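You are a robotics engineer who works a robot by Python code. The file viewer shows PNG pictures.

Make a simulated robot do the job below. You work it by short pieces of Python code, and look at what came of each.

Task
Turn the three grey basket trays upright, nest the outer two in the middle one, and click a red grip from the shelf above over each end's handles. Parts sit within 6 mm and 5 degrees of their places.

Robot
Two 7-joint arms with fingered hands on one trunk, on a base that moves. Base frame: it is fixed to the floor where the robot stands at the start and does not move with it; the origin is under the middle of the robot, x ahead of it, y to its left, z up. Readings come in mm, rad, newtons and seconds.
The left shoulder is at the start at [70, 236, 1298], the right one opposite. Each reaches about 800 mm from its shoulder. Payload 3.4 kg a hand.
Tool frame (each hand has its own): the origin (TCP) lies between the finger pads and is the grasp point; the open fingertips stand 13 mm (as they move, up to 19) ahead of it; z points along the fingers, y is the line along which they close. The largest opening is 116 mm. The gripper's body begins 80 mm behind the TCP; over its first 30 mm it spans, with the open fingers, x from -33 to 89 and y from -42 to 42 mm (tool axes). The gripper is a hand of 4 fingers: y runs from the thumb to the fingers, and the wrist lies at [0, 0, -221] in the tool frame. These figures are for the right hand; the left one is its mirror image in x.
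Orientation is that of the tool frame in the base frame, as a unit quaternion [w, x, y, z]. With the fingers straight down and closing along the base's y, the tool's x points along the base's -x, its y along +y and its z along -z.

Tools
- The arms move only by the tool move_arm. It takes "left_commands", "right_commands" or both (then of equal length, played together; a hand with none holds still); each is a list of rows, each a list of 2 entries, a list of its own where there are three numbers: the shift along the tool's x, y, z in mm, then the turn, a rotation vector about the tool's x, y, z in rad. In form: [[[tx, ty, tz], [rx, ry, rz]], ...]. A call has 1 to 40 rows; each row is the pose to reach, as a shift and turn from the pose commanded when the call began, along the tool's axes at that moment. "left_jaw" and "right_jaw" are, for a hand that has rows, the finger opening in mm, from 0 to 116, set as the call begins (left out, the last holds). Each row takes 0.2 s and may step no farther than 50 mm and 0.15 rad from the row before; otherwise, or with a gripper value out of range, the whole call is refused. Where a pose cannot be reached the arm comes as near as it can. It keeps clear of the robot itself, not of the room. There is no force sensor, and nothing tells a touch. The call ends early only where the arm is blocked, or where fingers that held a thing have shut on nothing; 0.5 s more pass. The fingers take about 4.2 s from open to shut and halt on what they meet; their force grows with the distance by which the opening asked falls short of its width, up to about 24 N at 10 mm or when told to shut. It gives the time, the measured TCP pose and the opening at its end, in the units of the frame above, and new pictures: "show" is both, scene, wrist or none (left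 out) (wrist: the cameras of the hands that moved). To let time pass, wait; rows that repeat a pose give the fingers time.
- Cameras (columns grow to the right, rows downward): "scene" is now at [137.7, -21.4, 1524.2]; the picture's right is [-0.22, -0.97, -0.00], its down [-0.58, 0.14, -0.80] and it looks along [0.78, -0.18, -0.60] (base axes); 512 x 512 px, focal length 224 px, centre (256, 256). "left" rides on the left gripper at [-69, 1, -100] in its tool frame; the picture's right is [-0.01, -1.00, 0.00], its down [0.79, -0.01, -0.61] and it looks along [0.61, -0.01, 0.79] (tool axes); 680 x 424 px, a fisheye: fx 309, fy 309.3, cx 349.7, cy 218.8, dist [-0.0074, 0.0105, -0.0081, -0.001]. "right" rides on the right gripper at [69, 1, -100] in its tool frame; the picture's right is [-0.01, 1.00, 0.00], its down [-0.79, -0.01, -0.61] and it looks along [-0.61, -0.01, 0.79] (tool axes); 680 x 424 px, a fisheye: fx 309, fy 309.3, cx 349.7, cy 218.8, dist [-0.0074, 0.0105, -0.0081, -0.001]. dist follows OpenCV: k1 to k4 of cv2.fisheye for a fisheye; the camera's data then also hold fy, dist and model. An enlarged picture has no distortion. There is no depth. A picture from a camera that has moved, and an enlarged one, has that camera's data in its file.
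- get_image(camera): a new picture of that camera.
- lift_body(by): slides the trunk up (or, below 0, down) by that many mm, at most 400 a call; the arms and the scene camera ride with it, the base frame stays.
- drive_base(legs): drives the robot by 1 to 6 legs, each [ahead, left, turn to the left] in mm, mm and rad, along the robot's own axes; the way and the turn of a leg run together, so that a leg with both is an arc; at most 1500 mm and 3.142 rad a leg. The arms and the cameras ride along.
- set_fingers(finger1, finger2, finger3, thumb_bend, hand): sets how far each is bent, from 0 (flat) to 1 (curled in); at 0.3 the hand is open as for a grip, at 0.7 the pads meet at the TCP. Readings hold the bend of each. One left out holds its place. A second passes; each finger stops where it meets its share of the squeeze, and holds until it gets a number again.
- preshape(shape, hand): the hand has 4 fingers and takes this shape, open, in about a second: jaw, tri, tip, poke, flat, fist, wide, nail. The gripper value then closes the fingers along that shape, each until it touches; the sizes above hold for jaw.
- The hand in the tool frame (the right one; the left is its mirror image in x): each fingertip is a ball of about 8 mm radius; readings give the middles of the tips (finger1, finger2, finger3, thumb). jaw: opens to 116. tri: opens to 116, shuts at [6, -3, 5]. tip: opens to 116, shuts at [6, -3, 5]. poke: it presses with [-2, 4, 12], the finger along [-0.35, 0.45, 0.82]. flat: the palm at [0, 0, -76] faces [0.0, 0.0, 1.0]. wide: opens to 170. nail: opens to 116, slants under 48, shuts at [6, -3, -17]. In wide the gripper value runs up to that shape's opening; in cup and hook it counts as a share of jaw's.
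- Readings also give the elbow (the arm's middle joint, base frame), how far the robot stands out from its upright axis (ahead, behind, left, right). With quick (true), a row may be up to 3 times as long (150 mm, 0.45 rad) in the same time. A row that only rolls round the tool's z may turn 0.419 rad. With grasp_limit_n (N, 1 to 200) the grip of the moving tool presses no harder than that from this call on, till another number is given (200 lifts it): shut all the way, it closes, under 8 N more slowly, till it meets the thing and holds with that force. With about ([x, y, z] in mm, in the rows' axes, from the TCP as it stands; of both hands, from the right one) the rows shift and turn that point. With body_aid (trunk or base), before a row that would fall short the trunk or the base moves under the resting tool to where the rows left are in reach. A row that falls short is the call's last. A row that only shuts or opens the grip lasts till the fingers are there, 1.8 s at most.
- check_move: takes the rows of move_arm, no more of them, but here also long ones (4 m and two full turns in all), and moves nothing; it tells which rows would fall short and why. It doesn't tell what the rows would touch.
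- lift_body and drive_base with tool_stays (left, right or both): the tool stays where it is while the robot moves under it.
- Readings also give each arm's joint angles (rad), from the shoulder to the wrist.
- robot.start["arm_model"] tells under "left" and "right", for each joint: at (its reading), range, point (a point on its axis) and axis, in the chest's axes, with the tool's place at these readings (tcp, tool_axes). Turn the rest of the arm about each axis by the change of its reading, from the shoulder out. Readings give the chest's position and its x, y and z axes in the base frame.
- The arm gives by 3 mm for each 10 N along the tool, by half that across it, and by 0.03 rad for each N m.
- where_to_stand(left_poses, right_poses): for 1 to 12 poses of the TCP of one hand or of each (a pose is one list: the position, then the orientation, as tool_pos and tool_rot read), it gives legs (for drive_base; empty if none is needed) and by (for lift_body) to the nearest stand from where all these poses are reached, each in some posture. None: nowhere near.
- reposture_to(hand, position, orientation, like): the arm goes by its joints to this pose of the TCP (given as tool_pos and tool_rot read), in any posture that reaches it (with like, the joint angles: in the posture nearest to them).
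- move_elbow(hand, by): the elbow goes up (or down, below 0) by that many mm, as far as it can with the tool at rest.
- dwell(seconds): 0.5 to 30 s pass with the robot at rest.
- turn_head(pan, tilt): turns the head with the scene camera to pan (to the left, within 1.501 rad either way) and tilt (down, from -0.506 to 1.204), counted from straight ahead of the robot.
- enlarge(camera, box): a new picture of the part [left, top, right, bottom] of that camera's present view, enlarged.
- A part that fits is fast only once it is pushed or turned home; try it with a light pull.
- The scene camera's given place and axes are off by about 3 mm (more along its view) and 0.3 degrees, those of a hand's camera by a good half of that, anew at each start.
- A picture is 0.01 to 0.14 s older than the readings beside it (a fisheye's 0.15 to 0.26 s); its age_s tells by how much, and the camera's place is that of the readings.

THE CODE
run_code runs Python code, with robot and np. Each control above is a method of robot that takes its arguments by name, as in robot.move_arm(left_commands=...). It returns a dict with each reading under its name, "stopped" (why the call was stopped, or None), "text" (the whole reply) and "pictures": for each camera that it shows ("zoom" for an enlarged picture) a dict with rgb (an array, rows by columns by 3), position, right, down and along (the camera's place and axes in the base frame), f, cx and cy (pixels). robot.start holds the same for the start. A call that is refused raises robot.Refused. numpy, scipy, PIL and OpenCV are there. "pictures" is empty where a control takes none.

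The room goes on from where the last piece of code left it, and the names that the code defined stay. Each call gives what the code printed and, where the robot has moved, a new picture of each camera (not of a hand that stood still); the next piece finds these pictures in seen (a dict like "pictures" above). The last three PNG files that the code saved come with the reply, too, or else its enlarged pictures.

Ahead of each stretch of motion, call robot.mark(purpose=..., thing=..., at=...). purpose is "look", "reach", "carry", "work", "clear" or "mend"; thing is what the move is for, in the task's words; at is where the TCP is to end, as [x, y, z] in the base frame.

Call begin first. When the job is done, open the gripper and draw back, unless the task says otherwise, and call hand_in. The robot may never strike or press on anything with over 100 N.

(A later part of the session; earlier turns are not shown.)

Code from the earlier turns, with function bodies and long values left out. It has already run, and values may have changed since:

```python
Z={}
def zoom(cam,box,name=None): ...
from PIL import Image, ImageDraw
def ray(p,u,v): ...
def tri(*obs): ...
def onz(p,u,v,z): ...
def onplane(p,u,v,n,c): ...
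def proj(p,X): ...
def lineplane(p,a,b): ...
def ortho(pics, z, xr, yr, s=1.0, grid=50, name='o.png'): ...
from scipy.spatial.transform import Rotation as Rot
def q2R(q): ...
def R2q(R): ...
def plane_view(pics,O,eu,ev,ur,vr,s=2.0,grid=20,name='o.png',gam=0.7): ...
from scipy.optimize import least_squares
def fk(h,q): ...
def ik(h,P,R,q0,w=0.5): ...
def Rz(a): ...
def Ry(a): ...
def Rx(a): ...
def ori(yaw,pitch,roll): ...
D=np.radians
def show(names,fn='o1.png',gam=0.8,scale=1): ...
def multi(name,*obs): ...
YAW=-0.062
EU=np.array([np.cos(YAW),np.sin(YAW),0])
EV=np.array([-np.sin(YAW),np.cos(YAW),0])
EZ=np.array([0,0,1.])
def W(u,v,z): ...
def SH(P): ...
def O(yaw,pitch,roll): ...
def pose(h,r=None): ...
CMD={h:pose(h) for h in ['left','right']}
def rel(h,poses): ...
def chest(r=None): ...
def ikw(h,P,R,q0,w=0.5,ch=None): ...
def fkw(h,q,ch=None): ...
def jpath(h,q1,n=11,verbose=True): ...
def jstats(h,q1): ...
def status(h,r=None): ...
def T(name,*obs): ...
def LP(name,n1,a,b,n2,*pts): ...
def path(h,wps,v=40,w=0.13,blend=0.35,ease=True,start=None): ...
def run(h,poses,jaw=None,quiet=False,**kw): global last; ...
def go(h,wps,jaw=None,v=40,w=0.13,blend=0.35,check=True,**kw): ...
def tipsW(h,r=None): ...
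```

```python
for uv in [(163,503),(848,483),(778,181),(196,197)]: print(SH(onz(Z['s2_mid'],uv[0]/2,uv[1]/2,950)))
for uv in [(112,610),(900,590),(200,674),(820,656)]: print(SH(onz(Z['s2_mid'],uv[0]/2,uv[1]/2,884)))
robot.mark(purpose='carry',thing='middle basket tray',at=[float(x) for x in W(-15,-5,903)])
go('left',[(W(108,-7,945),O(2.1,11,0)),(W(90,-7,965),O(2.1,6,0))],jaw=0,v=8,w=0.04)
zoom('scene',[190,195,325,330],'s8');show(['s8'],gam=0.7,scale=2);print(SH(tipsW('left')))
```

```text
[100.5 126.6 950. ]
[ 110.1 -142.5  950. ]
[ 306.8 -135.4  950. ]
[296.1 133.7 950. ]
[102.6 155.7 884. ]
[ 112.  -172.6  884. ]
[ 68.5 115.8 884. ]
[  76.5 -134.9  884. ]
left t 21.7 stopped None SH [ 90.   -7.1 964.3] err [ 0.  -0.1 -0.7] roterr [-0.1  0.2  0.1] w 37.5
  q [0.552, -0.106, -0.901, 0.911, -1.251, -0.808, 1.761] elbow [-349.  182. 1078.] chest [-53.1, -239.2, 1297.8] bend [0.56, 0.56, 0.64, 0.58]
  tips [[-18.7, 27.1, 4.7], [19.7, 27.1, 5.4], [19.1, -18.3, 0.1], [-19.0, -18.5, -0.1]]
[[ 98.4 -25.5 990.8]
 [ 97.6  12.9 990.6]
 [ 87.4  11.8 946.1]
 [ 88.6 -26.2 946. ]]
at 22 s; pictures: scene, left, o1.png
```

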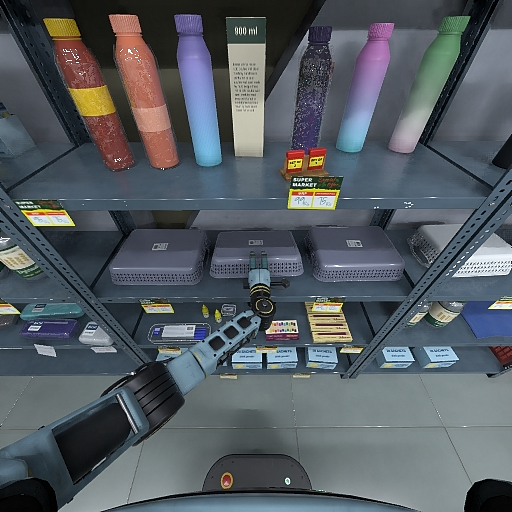

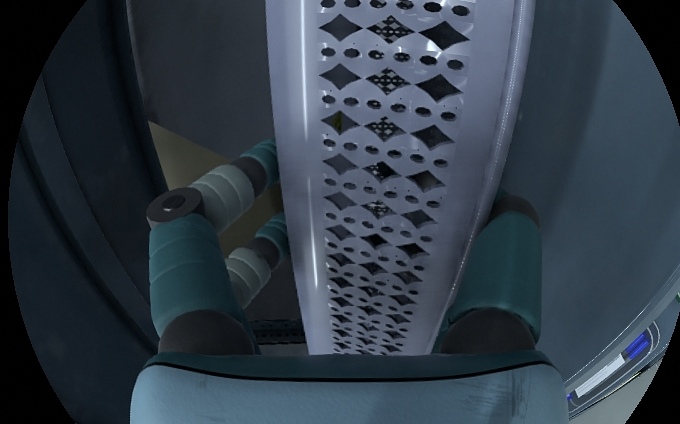

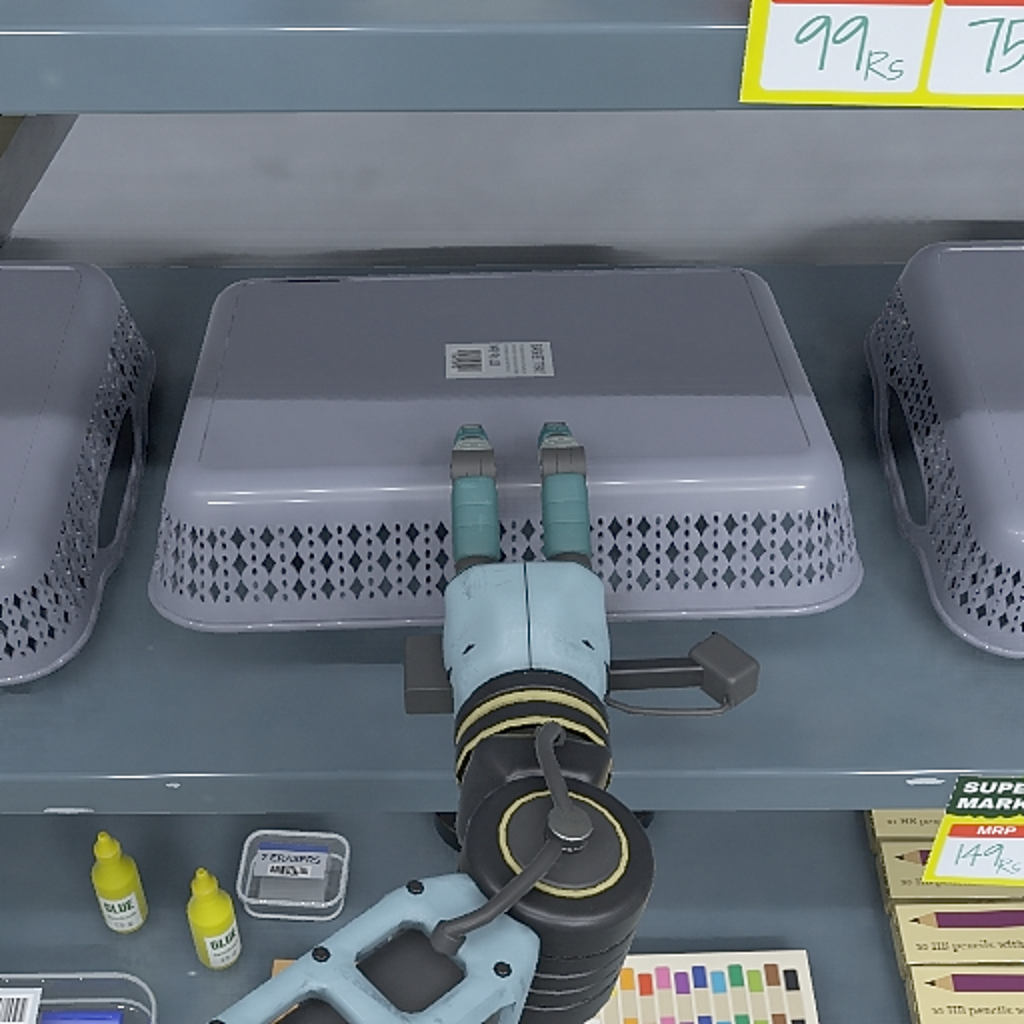

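```python
# tray frame: origin centre of the outer bottom, x across (front-back), y along, z toward the opening
def rrect(a,b,r,z,n=8):
    P=[]
    for k,(sx,sy) in enumerate([(1,1),(-1,1),(-1,-1),(1,-1)]):
        for t in np.linspace(0,np.pi/2,n)+k*np.pi/2: P.append([sx*(a-r)+r*np.cos(t),sy*(b-r)+r*np.sin(t),z])
    return np.array(P+P[:1])
def fitpose(obs,P0,R0):
    def f(x):
        R=Rot.from_rotvec(x[3:]).as_matrix()@R0
        return np.concatenate([(proj(Z[n],P0+x[:3]+R@np.array(m,float))[0]-uv)*1000/Z[n]['f'] for n,m,uv in obs])
    s=least_squares(f,np.zeros(6),x_scale=[1,1,1,.01,.01,.01]);return P0+s.x[:3],Rot.from_rotvec(s.x[3:]).as_matrix()@R0,np.abs(s.fun).max()
RUD=Rz(YAW)@Rx(np.pi)
Pt,Rt,e=fitpose([('s8',(-98,-134.5,0),(199/2,463/2)),('s8',(-98,134.5,0),(810/2,448/2)),('s8',(98,134.5,0),(743/2,270/2)),('s8',(98,-134.5,0),(239/2,283/2))],W(180,0,960),RUD)
print(SH(Pt),e,Rot.from_matrix(Rz(-YAW)@Rt).as_euler('ZYX',degrees=True))
Ph,Rh=pose('left')
for n,m in dict(nearrim=(-128,0,67),farrim=(128,0,67),foot=(-98,0,0),handle=(30,165,84)).items(): X=Pt+Rt@np.array(m);print(n,SH(X),Rh.T@(X-Ph))
```

```text
[186.2  -5.2 964.5] 1.2583472840944006 [   1.8   15.  -179.9]
nearrim [ 45.3  -9.6 932.9] [ -0.6 -36.1 -41.1]
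farrim [292.4  -1.7 866.7] [ -2.3 -75.  211.9]
foot [ 91.6  -8.2 989.9] [-1.2 25.6 -1.3]
handle [ 198.6 -169.8  875.5] [-166.6  -77.6  111.3]
at 22 s; pictures: none, as the robot has not moved
```

```python
prevL=seen['left']
go('left',[(W(75,-7,968),O(2.1,0,0))],v=8,w=0.04)
zoom('scene',[190,195,325,330],'s9');show(['s9'],gam=0.7,scale=2);print(SH(tipsW('left')))
```

```text
left t 23.0 stopped None SH [ 75.6  -6.3 968. ] err [0.6 0.7 0. ] roterr [0.3 0.2 0.1] w 35.6
  q [0.531, -0.086, -0.97, 0.908, -1.388, -0.883, 1.904] elbow [-357.  185. 1073.] chest [-52.9, -239.1, 1297.8] bend [0.58, 0.58, 0.64, 0.58]
  tips [[-18.7, 25.1, 4.0], [19.3, 24.9, 3.9], [18.9, -19.0, 1.3], [-19.6, -19.7, 0.9]]
[[ 80.4 -25.  993. ]
 [ 78.9  13.  993. ]
 [ 76.1  12.7 949.1]
 [ 77.2 -25.8 948.2]]
at 23 s; pictures: scene, left, o1.png
```

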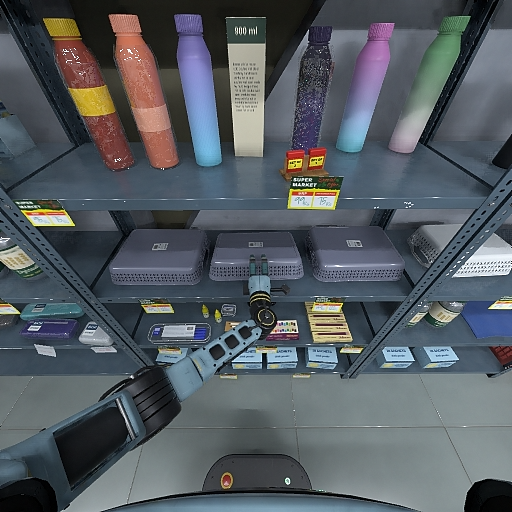

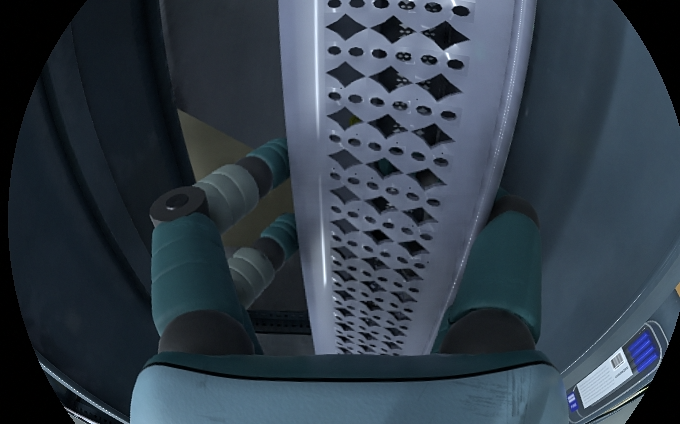

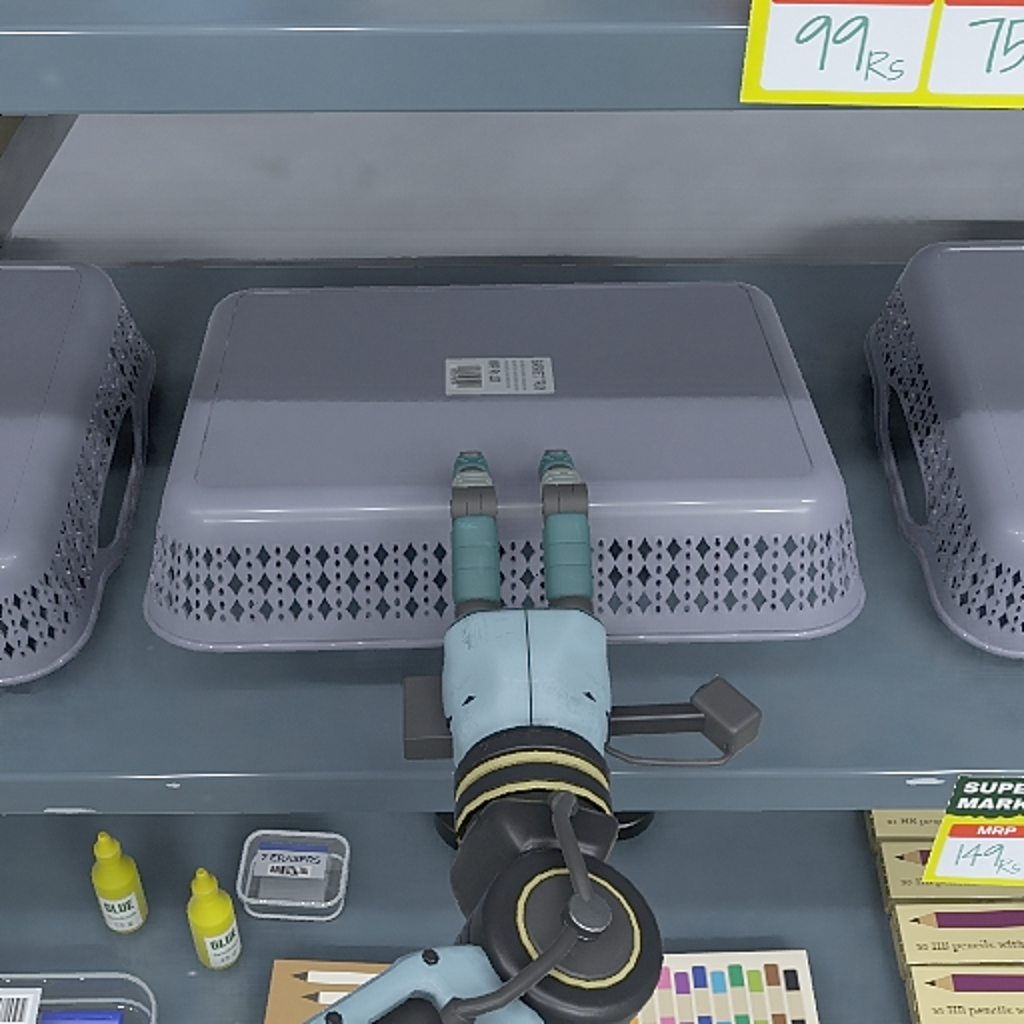

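```python
go('left',[(W(95,-7,1080),O(2.1,0,0))],v=12,w=0.04)
zoom('scene',[180,175,335,330],'s10');show(['s10'],gam=0.7,scale=2);print(SH(tipsW('left')))
```

```text
left t 25.7 stopped None SH [  94.3   -6.6 1079.5] err [-0.7  0.4 -0.5] roterr [0.  0.  0.1] w 35.5
  q [0.543, -0.052, -0.822, 1.26, -1.124, -0.848, 1.433] elbow [-343.  201. 1076.] chest [-52.7, -239.1, 1297.8] bend [0.59, 0.59, 0.63, 0.58]
  tips [[-19.3, 23.4, 4.1], [18.7, 23.8, 3.8], [18.4, -19.5, 1.8], [-18.8, -19.2, 1.6]]
[[  99.1  -25.7 1102.9]
 [  97.4   12.3 1103.3]
 [  95.4   11.9 1060. ]
 [  96.6  -25.3 1060.3]]
at 26 s; pictures: scene, left, o1.png
```

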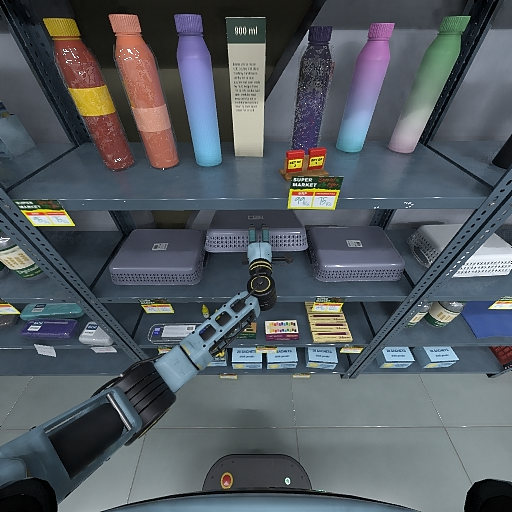

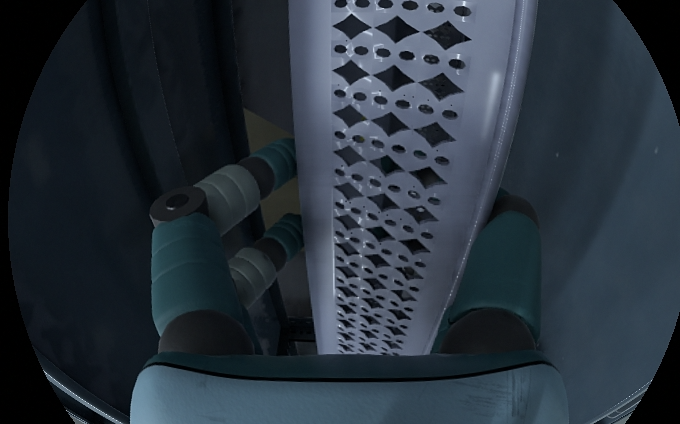

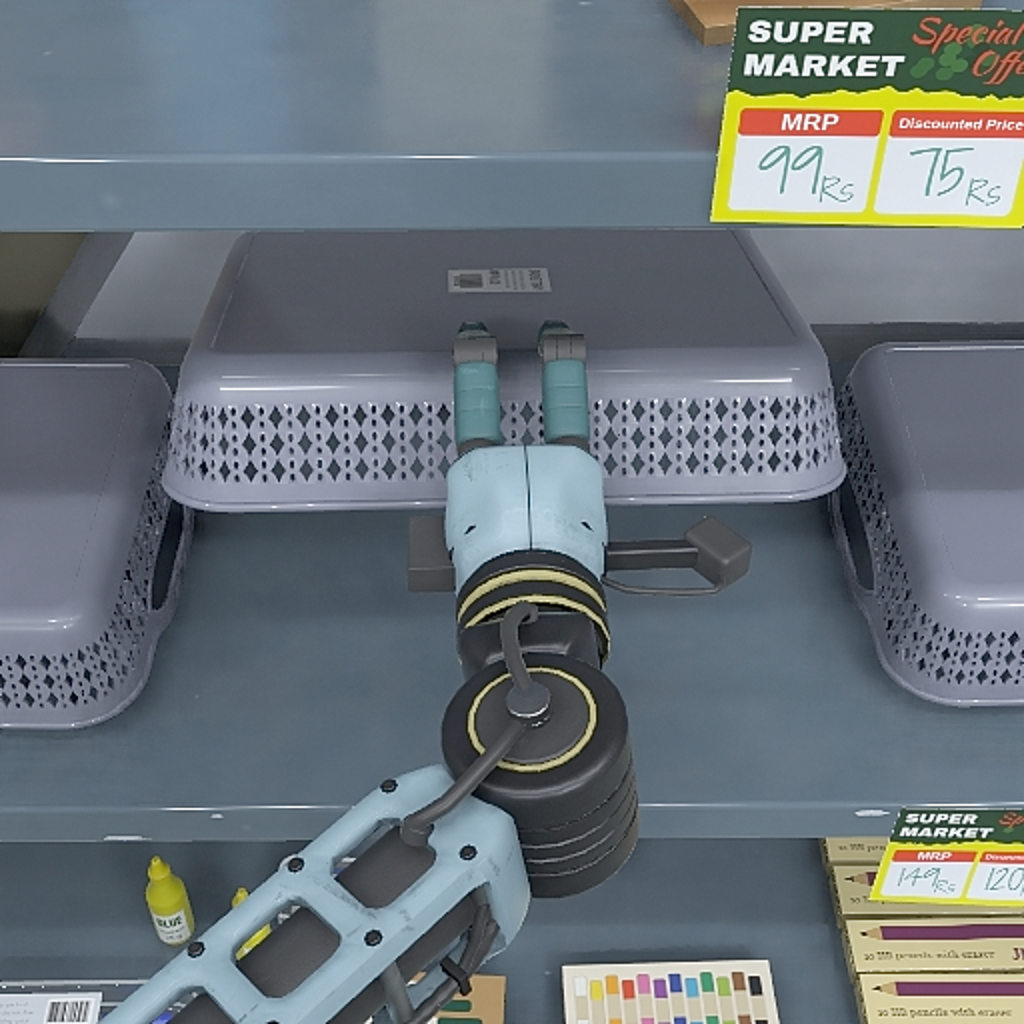

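```python
lab=[onz(Z['s2_mid'],u/2,v/2,950) for u,v in [(438,364),(562,360),(556,303),(437,305)]]
PM0=W(203.4,-4.4,950);RM0=Rz(YAW+D(2.05))@Rx(np.pi)
labM=[RM0.T@(x-PM0) for x in lab];print(labM)
Pt,Rt,e=fitpose([('s10',(-98,-134.5,0),(212/2,348/2)),('s10',(-98,134.5,0),(795/2,340/2))]+[('s10',m,(u/2,v/2)) for m,(u,v) in zip(labM,[(448,293),(552,291),(548,267),(448,269)])],W(180,0,1060),RUD)
print(SH(Pt),e,Rot.from_matrix(Rz(-YAW)@Rt).as_euler('ZYX',degrees=True))
Ph,Rh=pose('left')
for n,m in dict(nearrim=(-128,0,67),farrim=(128,0,67),foot=(-98,0,0),handle=(30,165,84)).items(): X=Pt+Rt@np.array(m);print(n,SH(X),Rh.T@(X-Ph))
INH={'left':(Rh.T@(Pt-Ph),Rh.T@Rt)}
def dens(P,n=4): return np.concatenate([np.linspace(a,b,max(2,int(np.linalg.norm(b-a)/15))) for a,b in zip(P[:-1],P[1:])])
TP=np.concatenate([dens(rrect(128,165,38,67)),dens(rrect(121,158,32,42)),dens(rrect(114,151,26,12)),dens(rrect(100,137,12,0)),[[x,s*170,84] for x in(-35,0,35) for s in(-1,1)],[[x,y,0] for x in range(-80,81,20) for y in(-100,0,100)]])
BOX={'shelf':((8,385),(-2000,2000),(836,866)),'upper':((8,385),(-2000,2000),(1214,1246)),'tagU':((2,10),(-185,-72),(1216,1300)),'tagL':((2,10),(295,410),(775,866)),'tagR':((2,10),(-320,-205),(775,866)),'postL':((5,50),(525,620),(0,2000)),'postR':((5,50),(-620,-525),(0,2000)),'chest':((-700,-355),(-150,150),(1080,1400)),
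 'trayL':((45,312),(174,522),(866,951)),'trayR':((58,322),(-546,-200),(866,951))}
def clear(h,poses,pts=None):
    if pts is None: p,R=INH[h];pts=p+TP@R.T
    out={}
    for P,Rr in poses:
        X=SH(P+pts@Rr.T)
        for n,b in BOX.items():
            b=np.array(b);d=np.linalg.norm(np.maximum(0,np.maximum(b[:,0]-X,X-b[:,1])),axis=1).min();out[n]=min(out.get(n,1e9),round(d))
    return out
wps=[(W(-150,20,1075),O(0,0,0)),(W(-235,170,980),O(0,12,25)),(W(-235,170,975),O(0,17,90)),(W(-235,160,975),O(0,19,155)),(W(-170,40,1010),O(0,19,180))]
ps=path('left',wps,v=25,w=0.11);print(len(ps),clear('left',ps))
print(robot.check_move(left_commands=rel('left',ps[::2]+[(W(-10,-5,890),O(0,19,180)),(W(60,-5,950),O(0,25,180))]))['text'])
```

```text
[array([-21.6, -25.6,  -0. ]), array([-21.2,  26.5,   0. ]), array([15.7, 26.2,  0. ]), array([ 16.5, -25.3,  -0. ])]
[ 200.9   -4.4 1065.4] 0.9245469548262971 [   1.9   17.  -179.4]
nearrim [  58.9   -8.4 1038.8] [ -0.4 -40.7 -35.4]
farrim [303.5  -0.4 963.8] [  -1.8 -115.7  209.3]
foot [ 107.2   -7.5 1094.1] [-1.4 14.6 12.9]
handle [ 209.8 -168.3  974.6] [-166.  -104.9  109.3]
44 {'shelf': 8, 'upper': 111, 'tagU': 124, 'tagL': 41, 'tagR': 113, 'postL': 173, 'postR': 356, 'chest': 112, 'trayL': 0, 'trayR': 35}
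every row is in reach
left fingertips at the last pose, as now bent (base frame): [[572.0, -261.0, 927.0], [570.0, -299.0, 927.0], [586.0, -300.0, 966.0], [589.0, -262.0, 967.0]]
at 26 s; pictures: scene
```

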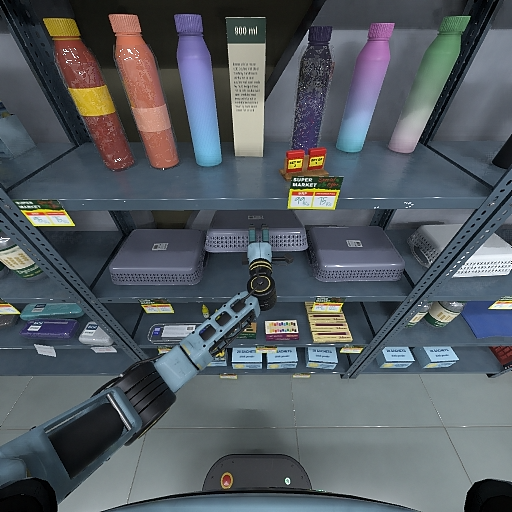

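```python
wps=[(W(-205,5,1075),O(0,0,0)),(W(-250,140,1000),O(0,8,30)),(W(-250,160,980),O(0,12,90)),(W(-240,150,975),O(0,17,155)),(W(-170,40,1010),O(0,17,180))]
ps=path('left',wps,v=28,w=0.125);c=clear('left',ps);print(len(ps),c)
t=robot.check_move(left_commands=rel('left',ps[::2]))['text'];print(t[:200])
if min(c.values())>12 and 'every row' in t:
    run('left',ps)
    zoom('scene',[150,200,350,400],'s11');show(['s11'],gam=0.7,scale=2)
```

```text
40 {'shelf': 40, 'upper': 98, 'tagU': 123, 'tagL': 54, 'tagR': 105, 'postL': 190, 'postR': 352, 'chest': 97, 'trayL': 20, 'trayR': 35}
every row is in reach
left fingertips at the last pose, as now bent (base frame): [[344.0, -194.0, 982.0], [342.0, -232.0, 984.0], [352.0, -231.0, 1025.0], [355.0, -193.0, 1025.0]]
left t 35.0 stopped None SH [-170.5   39.1 1009.6] err [-0.5 -0.9 -0.4] roterr [0.  0.3 0. ] w 17.4
  q [0.127, 0.468, -1.251, 2.182, -0.955, -1.407, -1.826] elbow [-463.  334. 1046.] chest [-53.9, -237.9, 1297.4] bend [0.76, 0.76, 0.68, 0.65]
  tips [[-19.6, 0.5, -4.7], [19.0, -0.1, -6.2], [19.3, -12.3, 2.5], [-19.1, -12.1, 2.5]]
at 35 s; pictures: scene, left, o1.png
```

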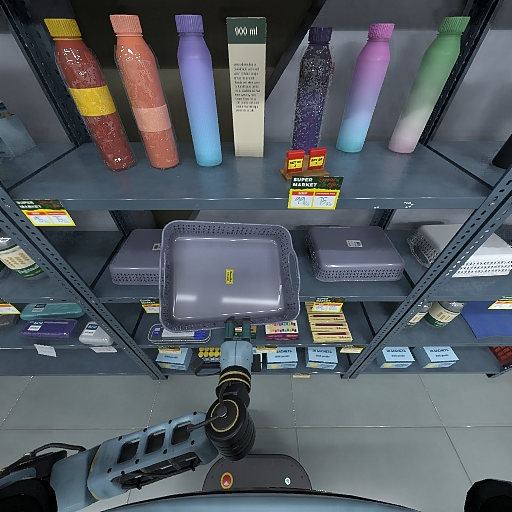

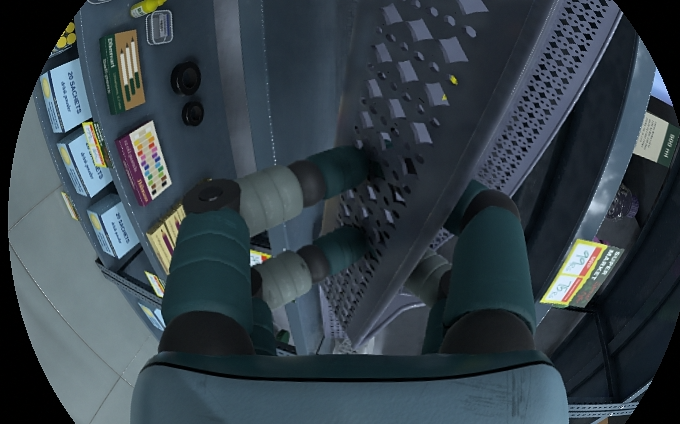

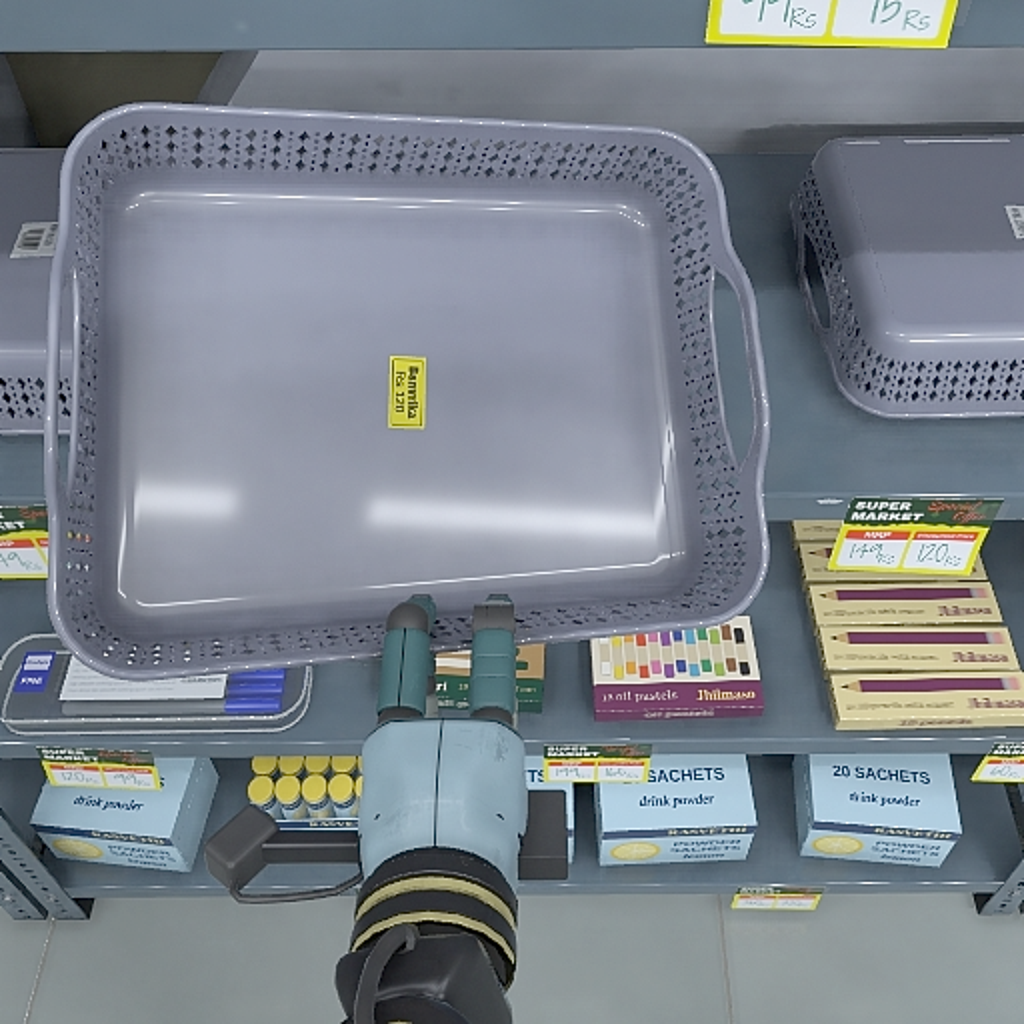

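```python
def rimline(a=127,b=164,r=38,z=65.5,hh=17,fl=0.2):
    P=rrect(a,b,r,z,12);P=np.concatenate([np.linspace(p,q,max(2,int(np.linalg.norm(q-p)/3)),endpoint=False) for p,q in zip(P[:-1],P[1:])])
    t=np.clip((62-np.abs(P[:,0]))/34,0,1);t=t*t*(3-2*t)*(np.abs(P[:,1])>b-1)
    P[:,2]+=hh*t;P[:,1]+=np.sign(P[:,1])*hh*fl*t
    return np.r_[P,P[:1]]
def curvedist(C,p):
    a=C[:-1];d=C[1:]-a;t=np.clip(((p-a)*d).sum(1)/np.maximum((d*d).sum(1),1e-9),0,1);e=p-(a+t[:,None]*d);n=np.linalg.norm(e,axis=1);k=n.argmin()
    return n[k]*np.sign(d[k,0]*e[k,1]-d[k,1]*e[k,0])
DIM=dict(a=127,b=164,r=38)
def fitrim(rimobs,ptobs,P0,R0,extra=None):
    M=rimline(**DIM)
    def f(x):
        R=Rot.from_rotvec(x[3:6]).as_matrix()@R0;P=P0+x[:3];out=[]
        for n,pts in rimobs:
            X=P+M@R.T;X=X[(X-Z[n]['position'])@Z[n]['along']>15]
            C=proj(Z[n],X);sc=np.linalg.norm(P-Z[n]['position'])/Z[n]['f']
            out+=[curvedist(C,np.array(p,float))*sc for p in pts]
        for n,m,uv in ptobs: out+=list((proj(Z[n],P+R@np.array(m,float))[0]-uv)*np.linalg.norm(P-Z[n]['position'])/Z[n]['f'])
        if extra: out+=list(extra(P,R))
        return np.array(out)
    s=least_squares(f,np.zeros(6),x_scale=[1,1,1,.01,.01,.01],diff_step=None);P=P0+s.x[:3];R=Rot.from_rotvec(s.x[3:6]).as_matrix()@R0
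    print('tray',SH(P),'yaw,pitch,roll',Rot.from_matrix(Rz(-YAW)@R).as_euler('ZYX',degrees=True),'res',s.fun.round(1))
    return P,R
def overlay(n,curves,fn='o1.png',scale=2,gam=0.7):
    p=Z[n];I=Image.fromarray(np.clip(255*(p['rgb']/255.)**gam,0,255).astype(np.uint8));I=I.resize((I.width*scale,I.height*scale),Image.BICUBIC);d=ImageDraw.Draw(I)
    for C in curves:
        C=np.atleast_2d(C);C=C[(C-p['position'])@p['along']>5]
        for u,v in proj(p,C)*scale: d.ellipse([u-1,v-1,u+1,v+1],fill=(0,255,0))
    if fn: I.save(fn)
    return I
Z['l11']=seen['left']
rp=np.array([(200,108),(400,117),(600,127),(90,127),(67,170),(62,230),(52,330),(50,420),(55,560),(70,645),(130,678),(250,669),(600,638),(700,628),(750,600),(763,520),(767,400),(757,320),(722,210),(695,148)])/2
Ph,Rh=pose('left')
Pt,Rt=fitrim([('s11',rp),('l11',[(440,210),(400,272),(500,110),(540,45)])],[('s11',(53,-161,54),(357,134)),('s11',(-53,-161,54),(369.5,235)),('s11',(53,161,54),(36.5,134)),('s11',(-53,161,54),(34,248.5))],W(-50,60,1030),Rz(YAW)@Ry(D(-30))@Rx(D(10)))
print('tips in tray',(tipsW('left')-Pt)@Rt);print('tool axes in tray\n',(Rt.T@Rh).round(2).tolist())
overlay('s11',[Pt+rimline(**DIM)@Rt.T]);overlay('l11',[Pt+rimline(**DIM)@Rt.T],'o2.png')
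```

```text
tray [ -51.3   67.2 1048.3] yaw,pitch,roll [  4.9 -30.9  16.2] res [-0.6  0.7  1.5 -0.2 -0.3  1.1 -1.  -1.3  0.4  1.  -0.2 -0.2  1.9  1.8  0.9  0.6 -1.6 -1.4 -0.8  1.4  0.8 -0.5  1.5 -1.6  0.8  2.1  0.1 -0.4 -0.4 -2.5 -0.7  3.3]
tips in tray [[-125.9   10.7   29.4]
 [-129.2  -25.2   43.1]
 [-114.4  -26.    45.1]
 [-111.7   10.3   32.7]]
tool axes in tray
 [[-0.07, -0.74, 0.66], [-0.94, -0.16, -0.29], [0.32, -0.65, -0.69]]
at 35 s; pictures: o1.png, o2.png
```

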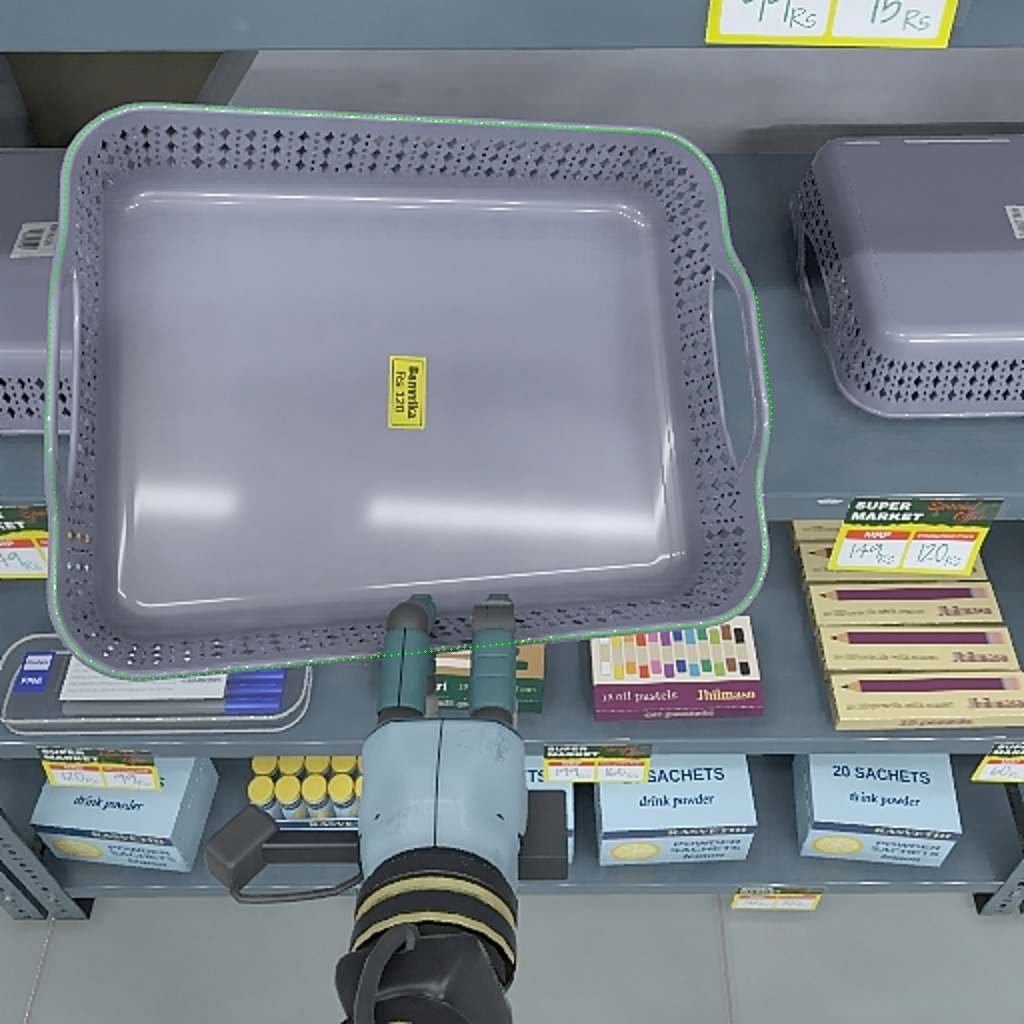

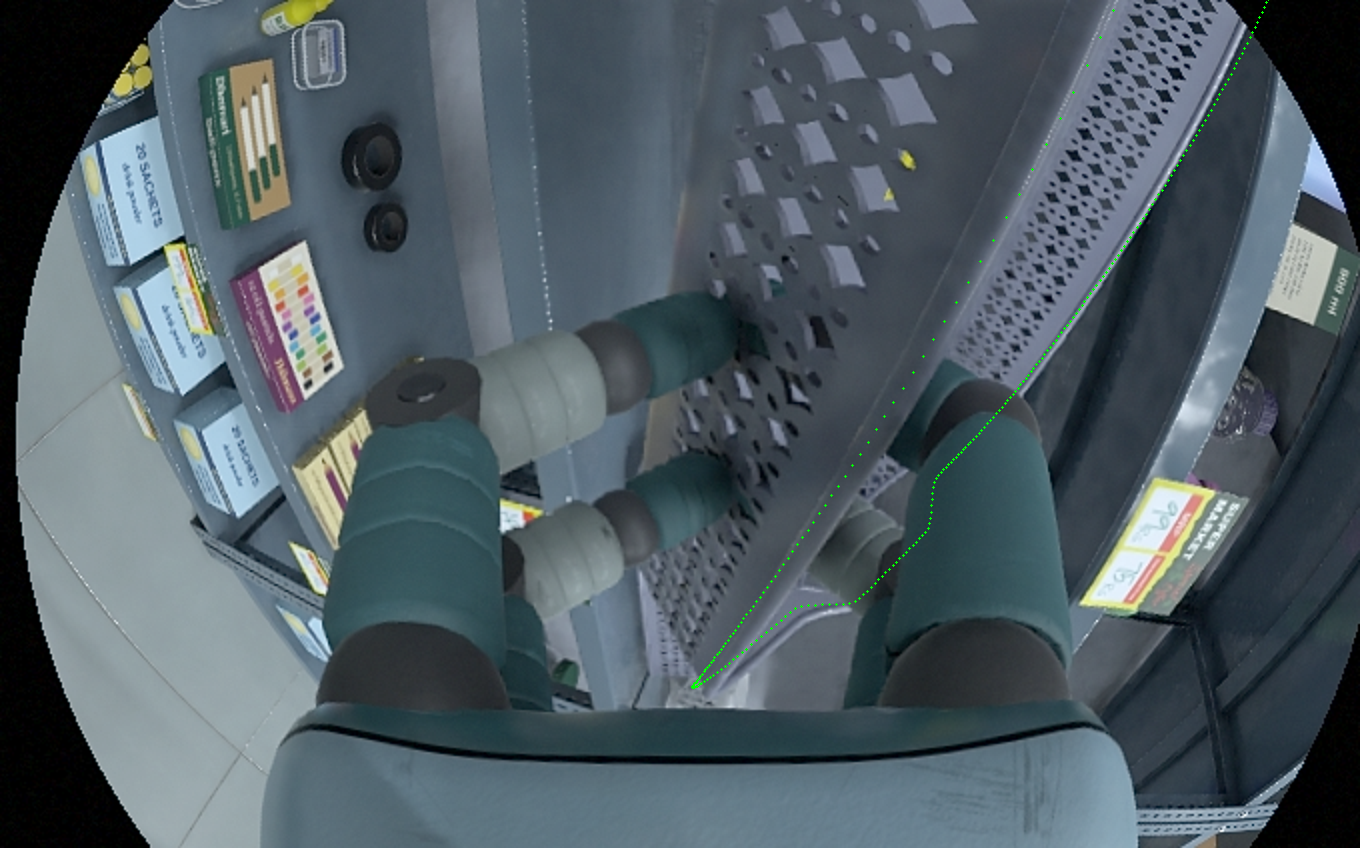

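```python
def setinh(h,Pt,Rt):
    Ph,Rh=CMD[h];INH[h]=(Rh.T@(Pt-Ph),Rh.T@Rt)
def TR(yaw=0,pitch=0,roll=0): return Rz(YAW+D(yaw))@Ry(D(pitch))@Rx(D(roll))
def fortray(h,P,R):
    p,Ri=INH[h];Rh=R@Ri.T;return (P-Rh@p,Rh)
setinh('left',Pt,Rt)
wps=[fortray('left',W(30,-5,985),TR(0,-8,2)),fortray('left',W(170,-8,910),TR(0,0,0)),fortray('left',W(195,-8,882),TR(0,0,0))]
ps=path('left',wps,v=25,w=0.09);c=clear('left',ps);print(len(ps),c,SH(wps[-1][0]))
if min(c.values())>10 and go('left',wps,v=25,w=0.09):
    zoom('scene',[190,195,325,330],'s12');show(['s12'],gam=0.7,scale=2);Z['l12']=robot.get_image(camera='left')['pictures']['left']
```

```text
15 {'shelf': 16, 'upper': 22, 'tagU': 96, 'tagL': 171, 'tagR': 89, 'postL': 317, 'postR': 347, 'chest': 144, 'trayL': 17, 'trayR': 27} [ 71.8 -16.2 914.5]
left t 38.5 stopped None SH [ 72.  -16.7 913.8] err [ 0.1 -0.5 -0.7] roterr [ 0.1  0.3 -0.3] w 17.0
  q [0.693, 0.094, -0.89, 1.127, 0.25, -0.794, -2.234] elbow [-316.  234. 1096.] chest [-53.7, -238.7, 1297.5] bend [0.76, 0.77, 0.68, 0.65]
  tips [[-19.6, 0.5, -4.7], [19.0, -0.1, -6.2], [19.3, -12.3, 2.5], [-18.3, -11.8, 3.4]]
at 39 s; pictures: scene, left, o1.png
```

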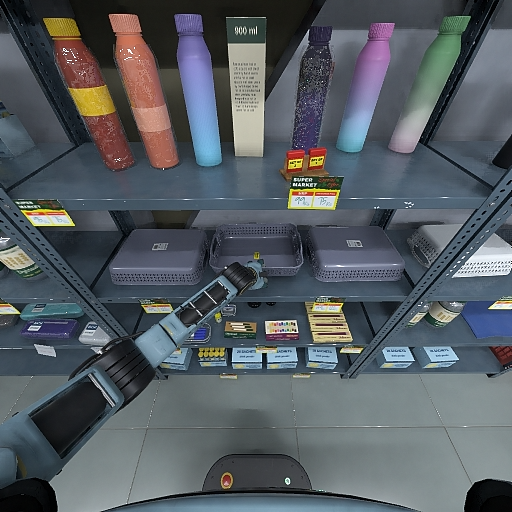

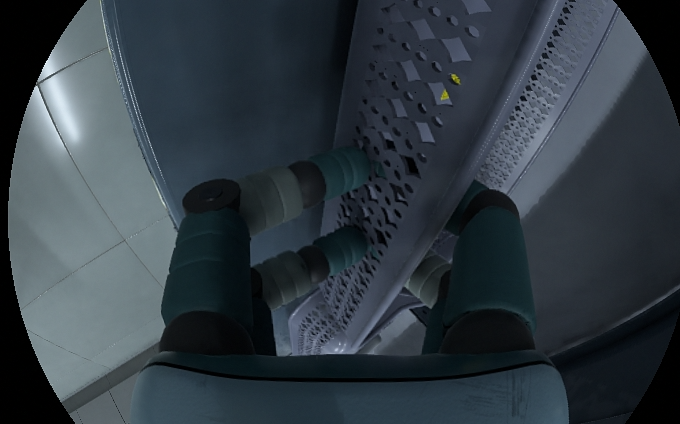

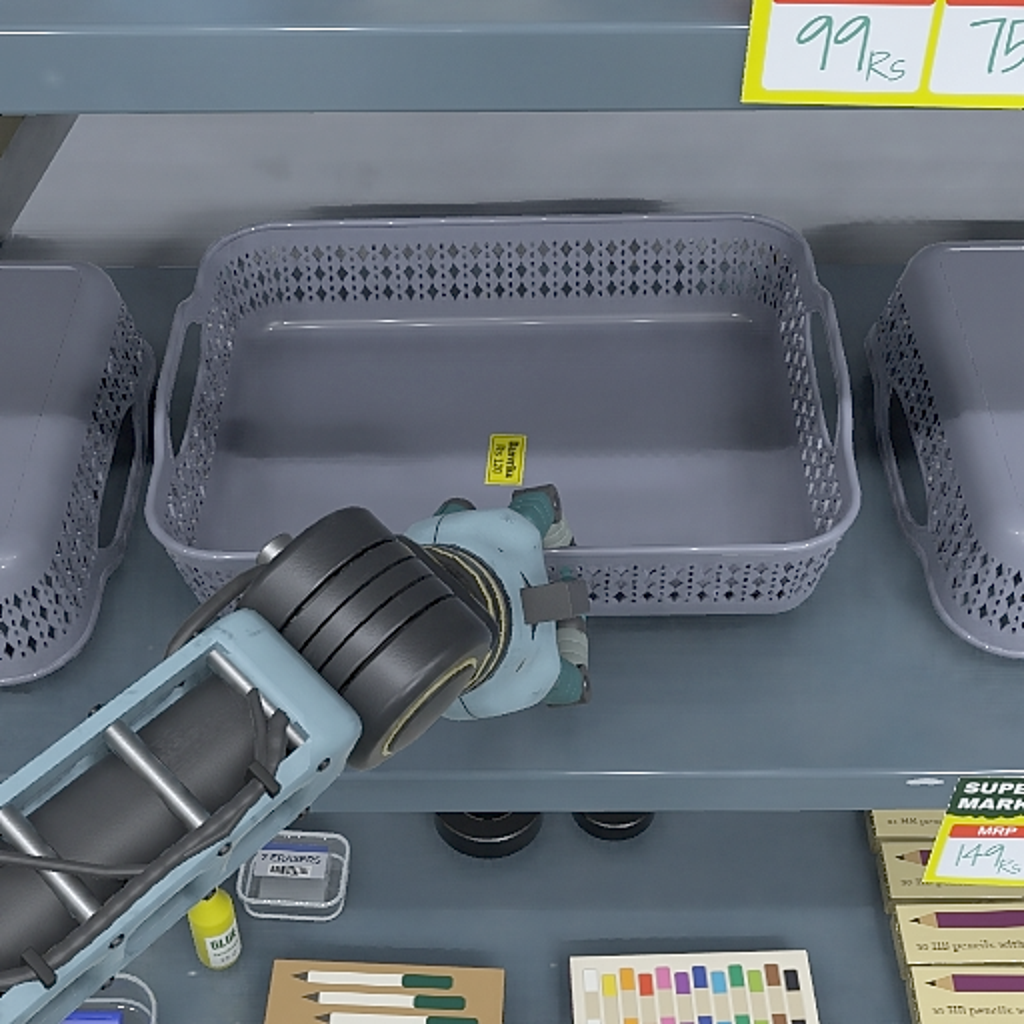

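```python
rp=np.array([(300,222),(500,218),(700,214),(215,250),(795,232),(170,350),(160,410),(151,510),(175,546),(230,556),(620,552),(760,549),(835,535),(856,490),(846,390),(834,330)])/2
Pt,Rt=fitrim([('s12',rp),('l12',[(440,210),(400,272),(500,110),(540,45)])],[],W(195,-8,882),TR())
Ph,Rh=CMD['left']
eul=Rot.from_matrix(Rz(-YAW)@Rt).as_euler('ZYX',degrees=True)
if abs(eul[1])<3 and abs(eul[2])<2.5:
    go('left',[(Ph-[0,0,15],Rh)],v=5)
    zoom('scene',[190,195,325,330],'s13');show(['s13'],gam=0.7,scale=2)
```

```text
tray [199.1  -8.5 879.4] yaw,pitch,roll [-0.5  1.2 -0.9] res [-0.1  0.8  1.7 -2.9  1.9 -2.9 -1.4 -0.5  1.5  1.1  0.8 -0.1 -0.1 -0.8 -2.6 -3.2  2.   1.9  0.7 -3.9]
left t 39.8 stopped None SH [ 72.  -15.7 900.1] err [0.2 0.5 0.6] roterr [ 0.3 -0.  -0.2] w 17.0
  q [0.686, 0.08, -0.901, 1.075, 0.234, -0.749, -2.227] elbow [-317.  232. 1096.] chest [-53.8, -238.8, 1297.5] bend [0.76, 0.77, 0.68, 0.65]
  tips [[-19.4, -1.1, -4.7], [19.0, -0.1, -6.2], [19.3, -12.3, 2.5], [-18.3, -11.8, 3.4]]
at 40 s; pictures: scene, left, o1.png
```

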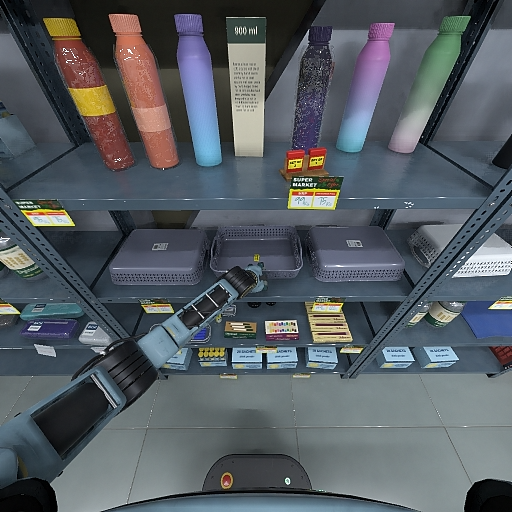

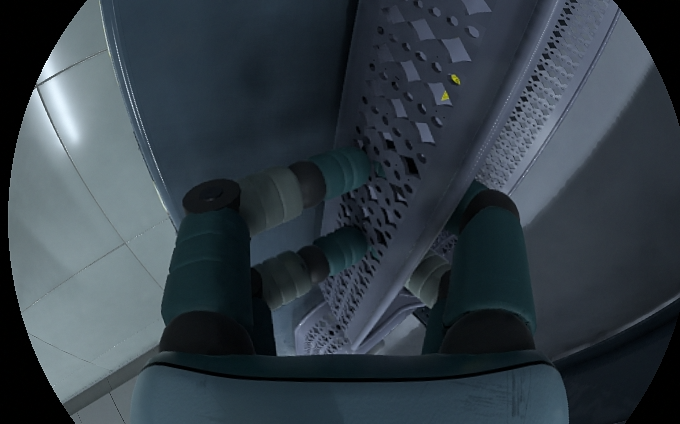

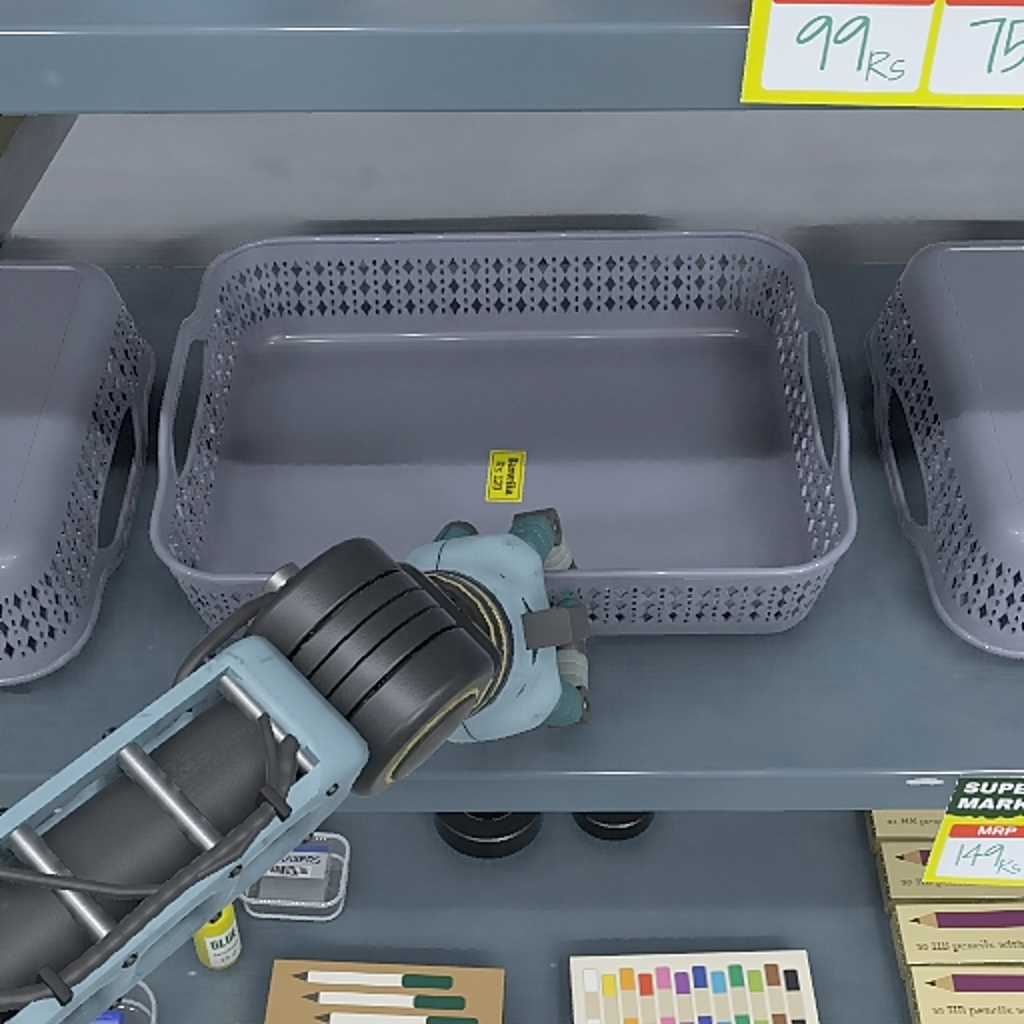

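```python
zoom('scene',[105,210,215,320],'sL');zoom('scene',[300,210,410,320],'sR')
a=plane_view([Z['sL']],W(0,0,950),-EV,EU,(-520,-180),(40,320),s=2.2,grid=20,name=None)
b=plane_view([Z['sR']],W(0,0,950),-EV,EU,(200,540),(40,320),s=2.2,grid=20,name=None)
show([a,b],gam=1)
plane_view([Z['s2_mid']],W(0,0,915),-EV,EU,(-160,160),(50,120),s=4,grid=20,name='o2.png')
```

```text
at 40 s; pictures: o1.png, o2.png
```

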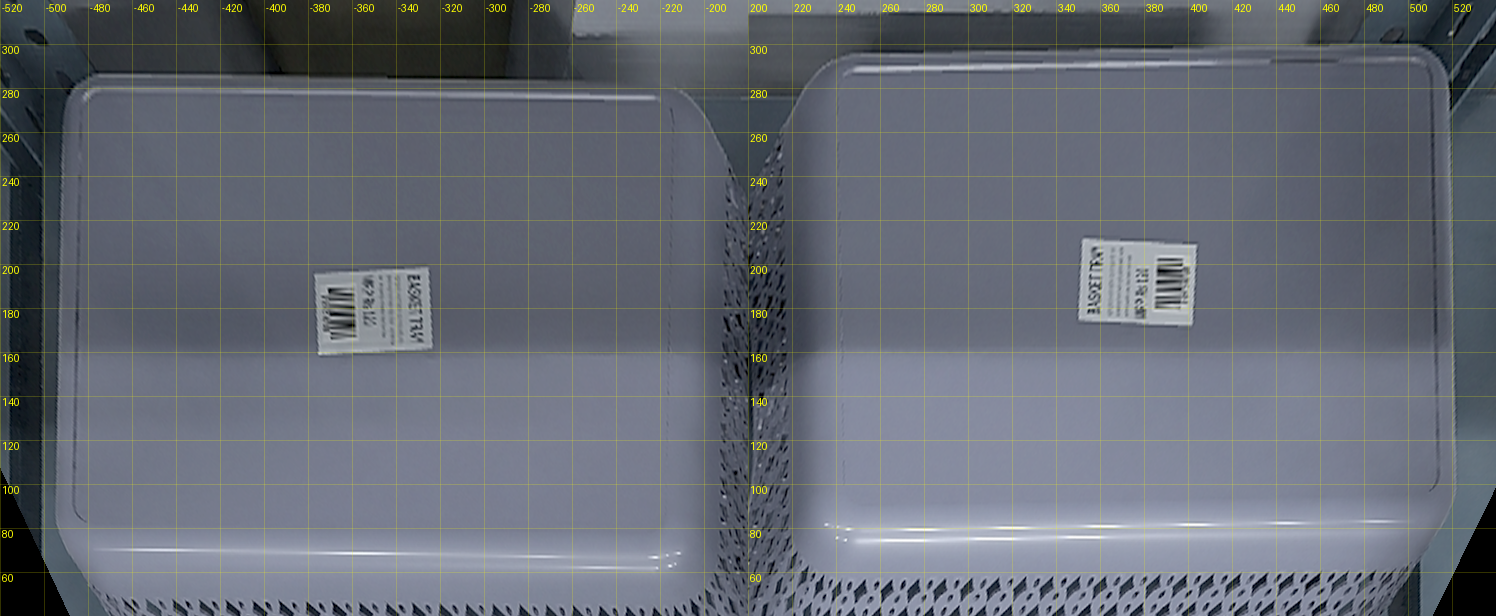

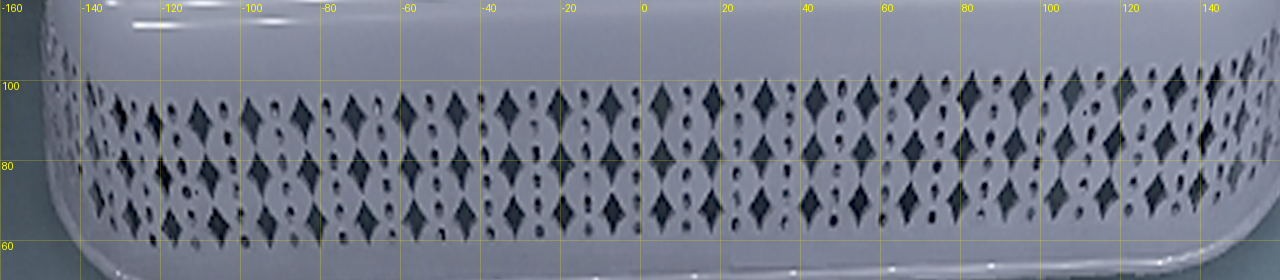

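```python
zoom('scene',[0,180,150,330],'pL');zoom('scene',[362,180,512,330],'pR')
a=plane_view([Z['pL']],W(8,0,0),-EV,EZ,(-650,-330),(800,1280),s=2,grid=20,name=None)
b=plane_view([Z['pR']],W(8,0,0),-EV,EZ,(330,650),(800,1280),s=2,grid=20,name=None)
show([a,b],gam=1)
```

```text
at 40 s; pictures: o1.png
```

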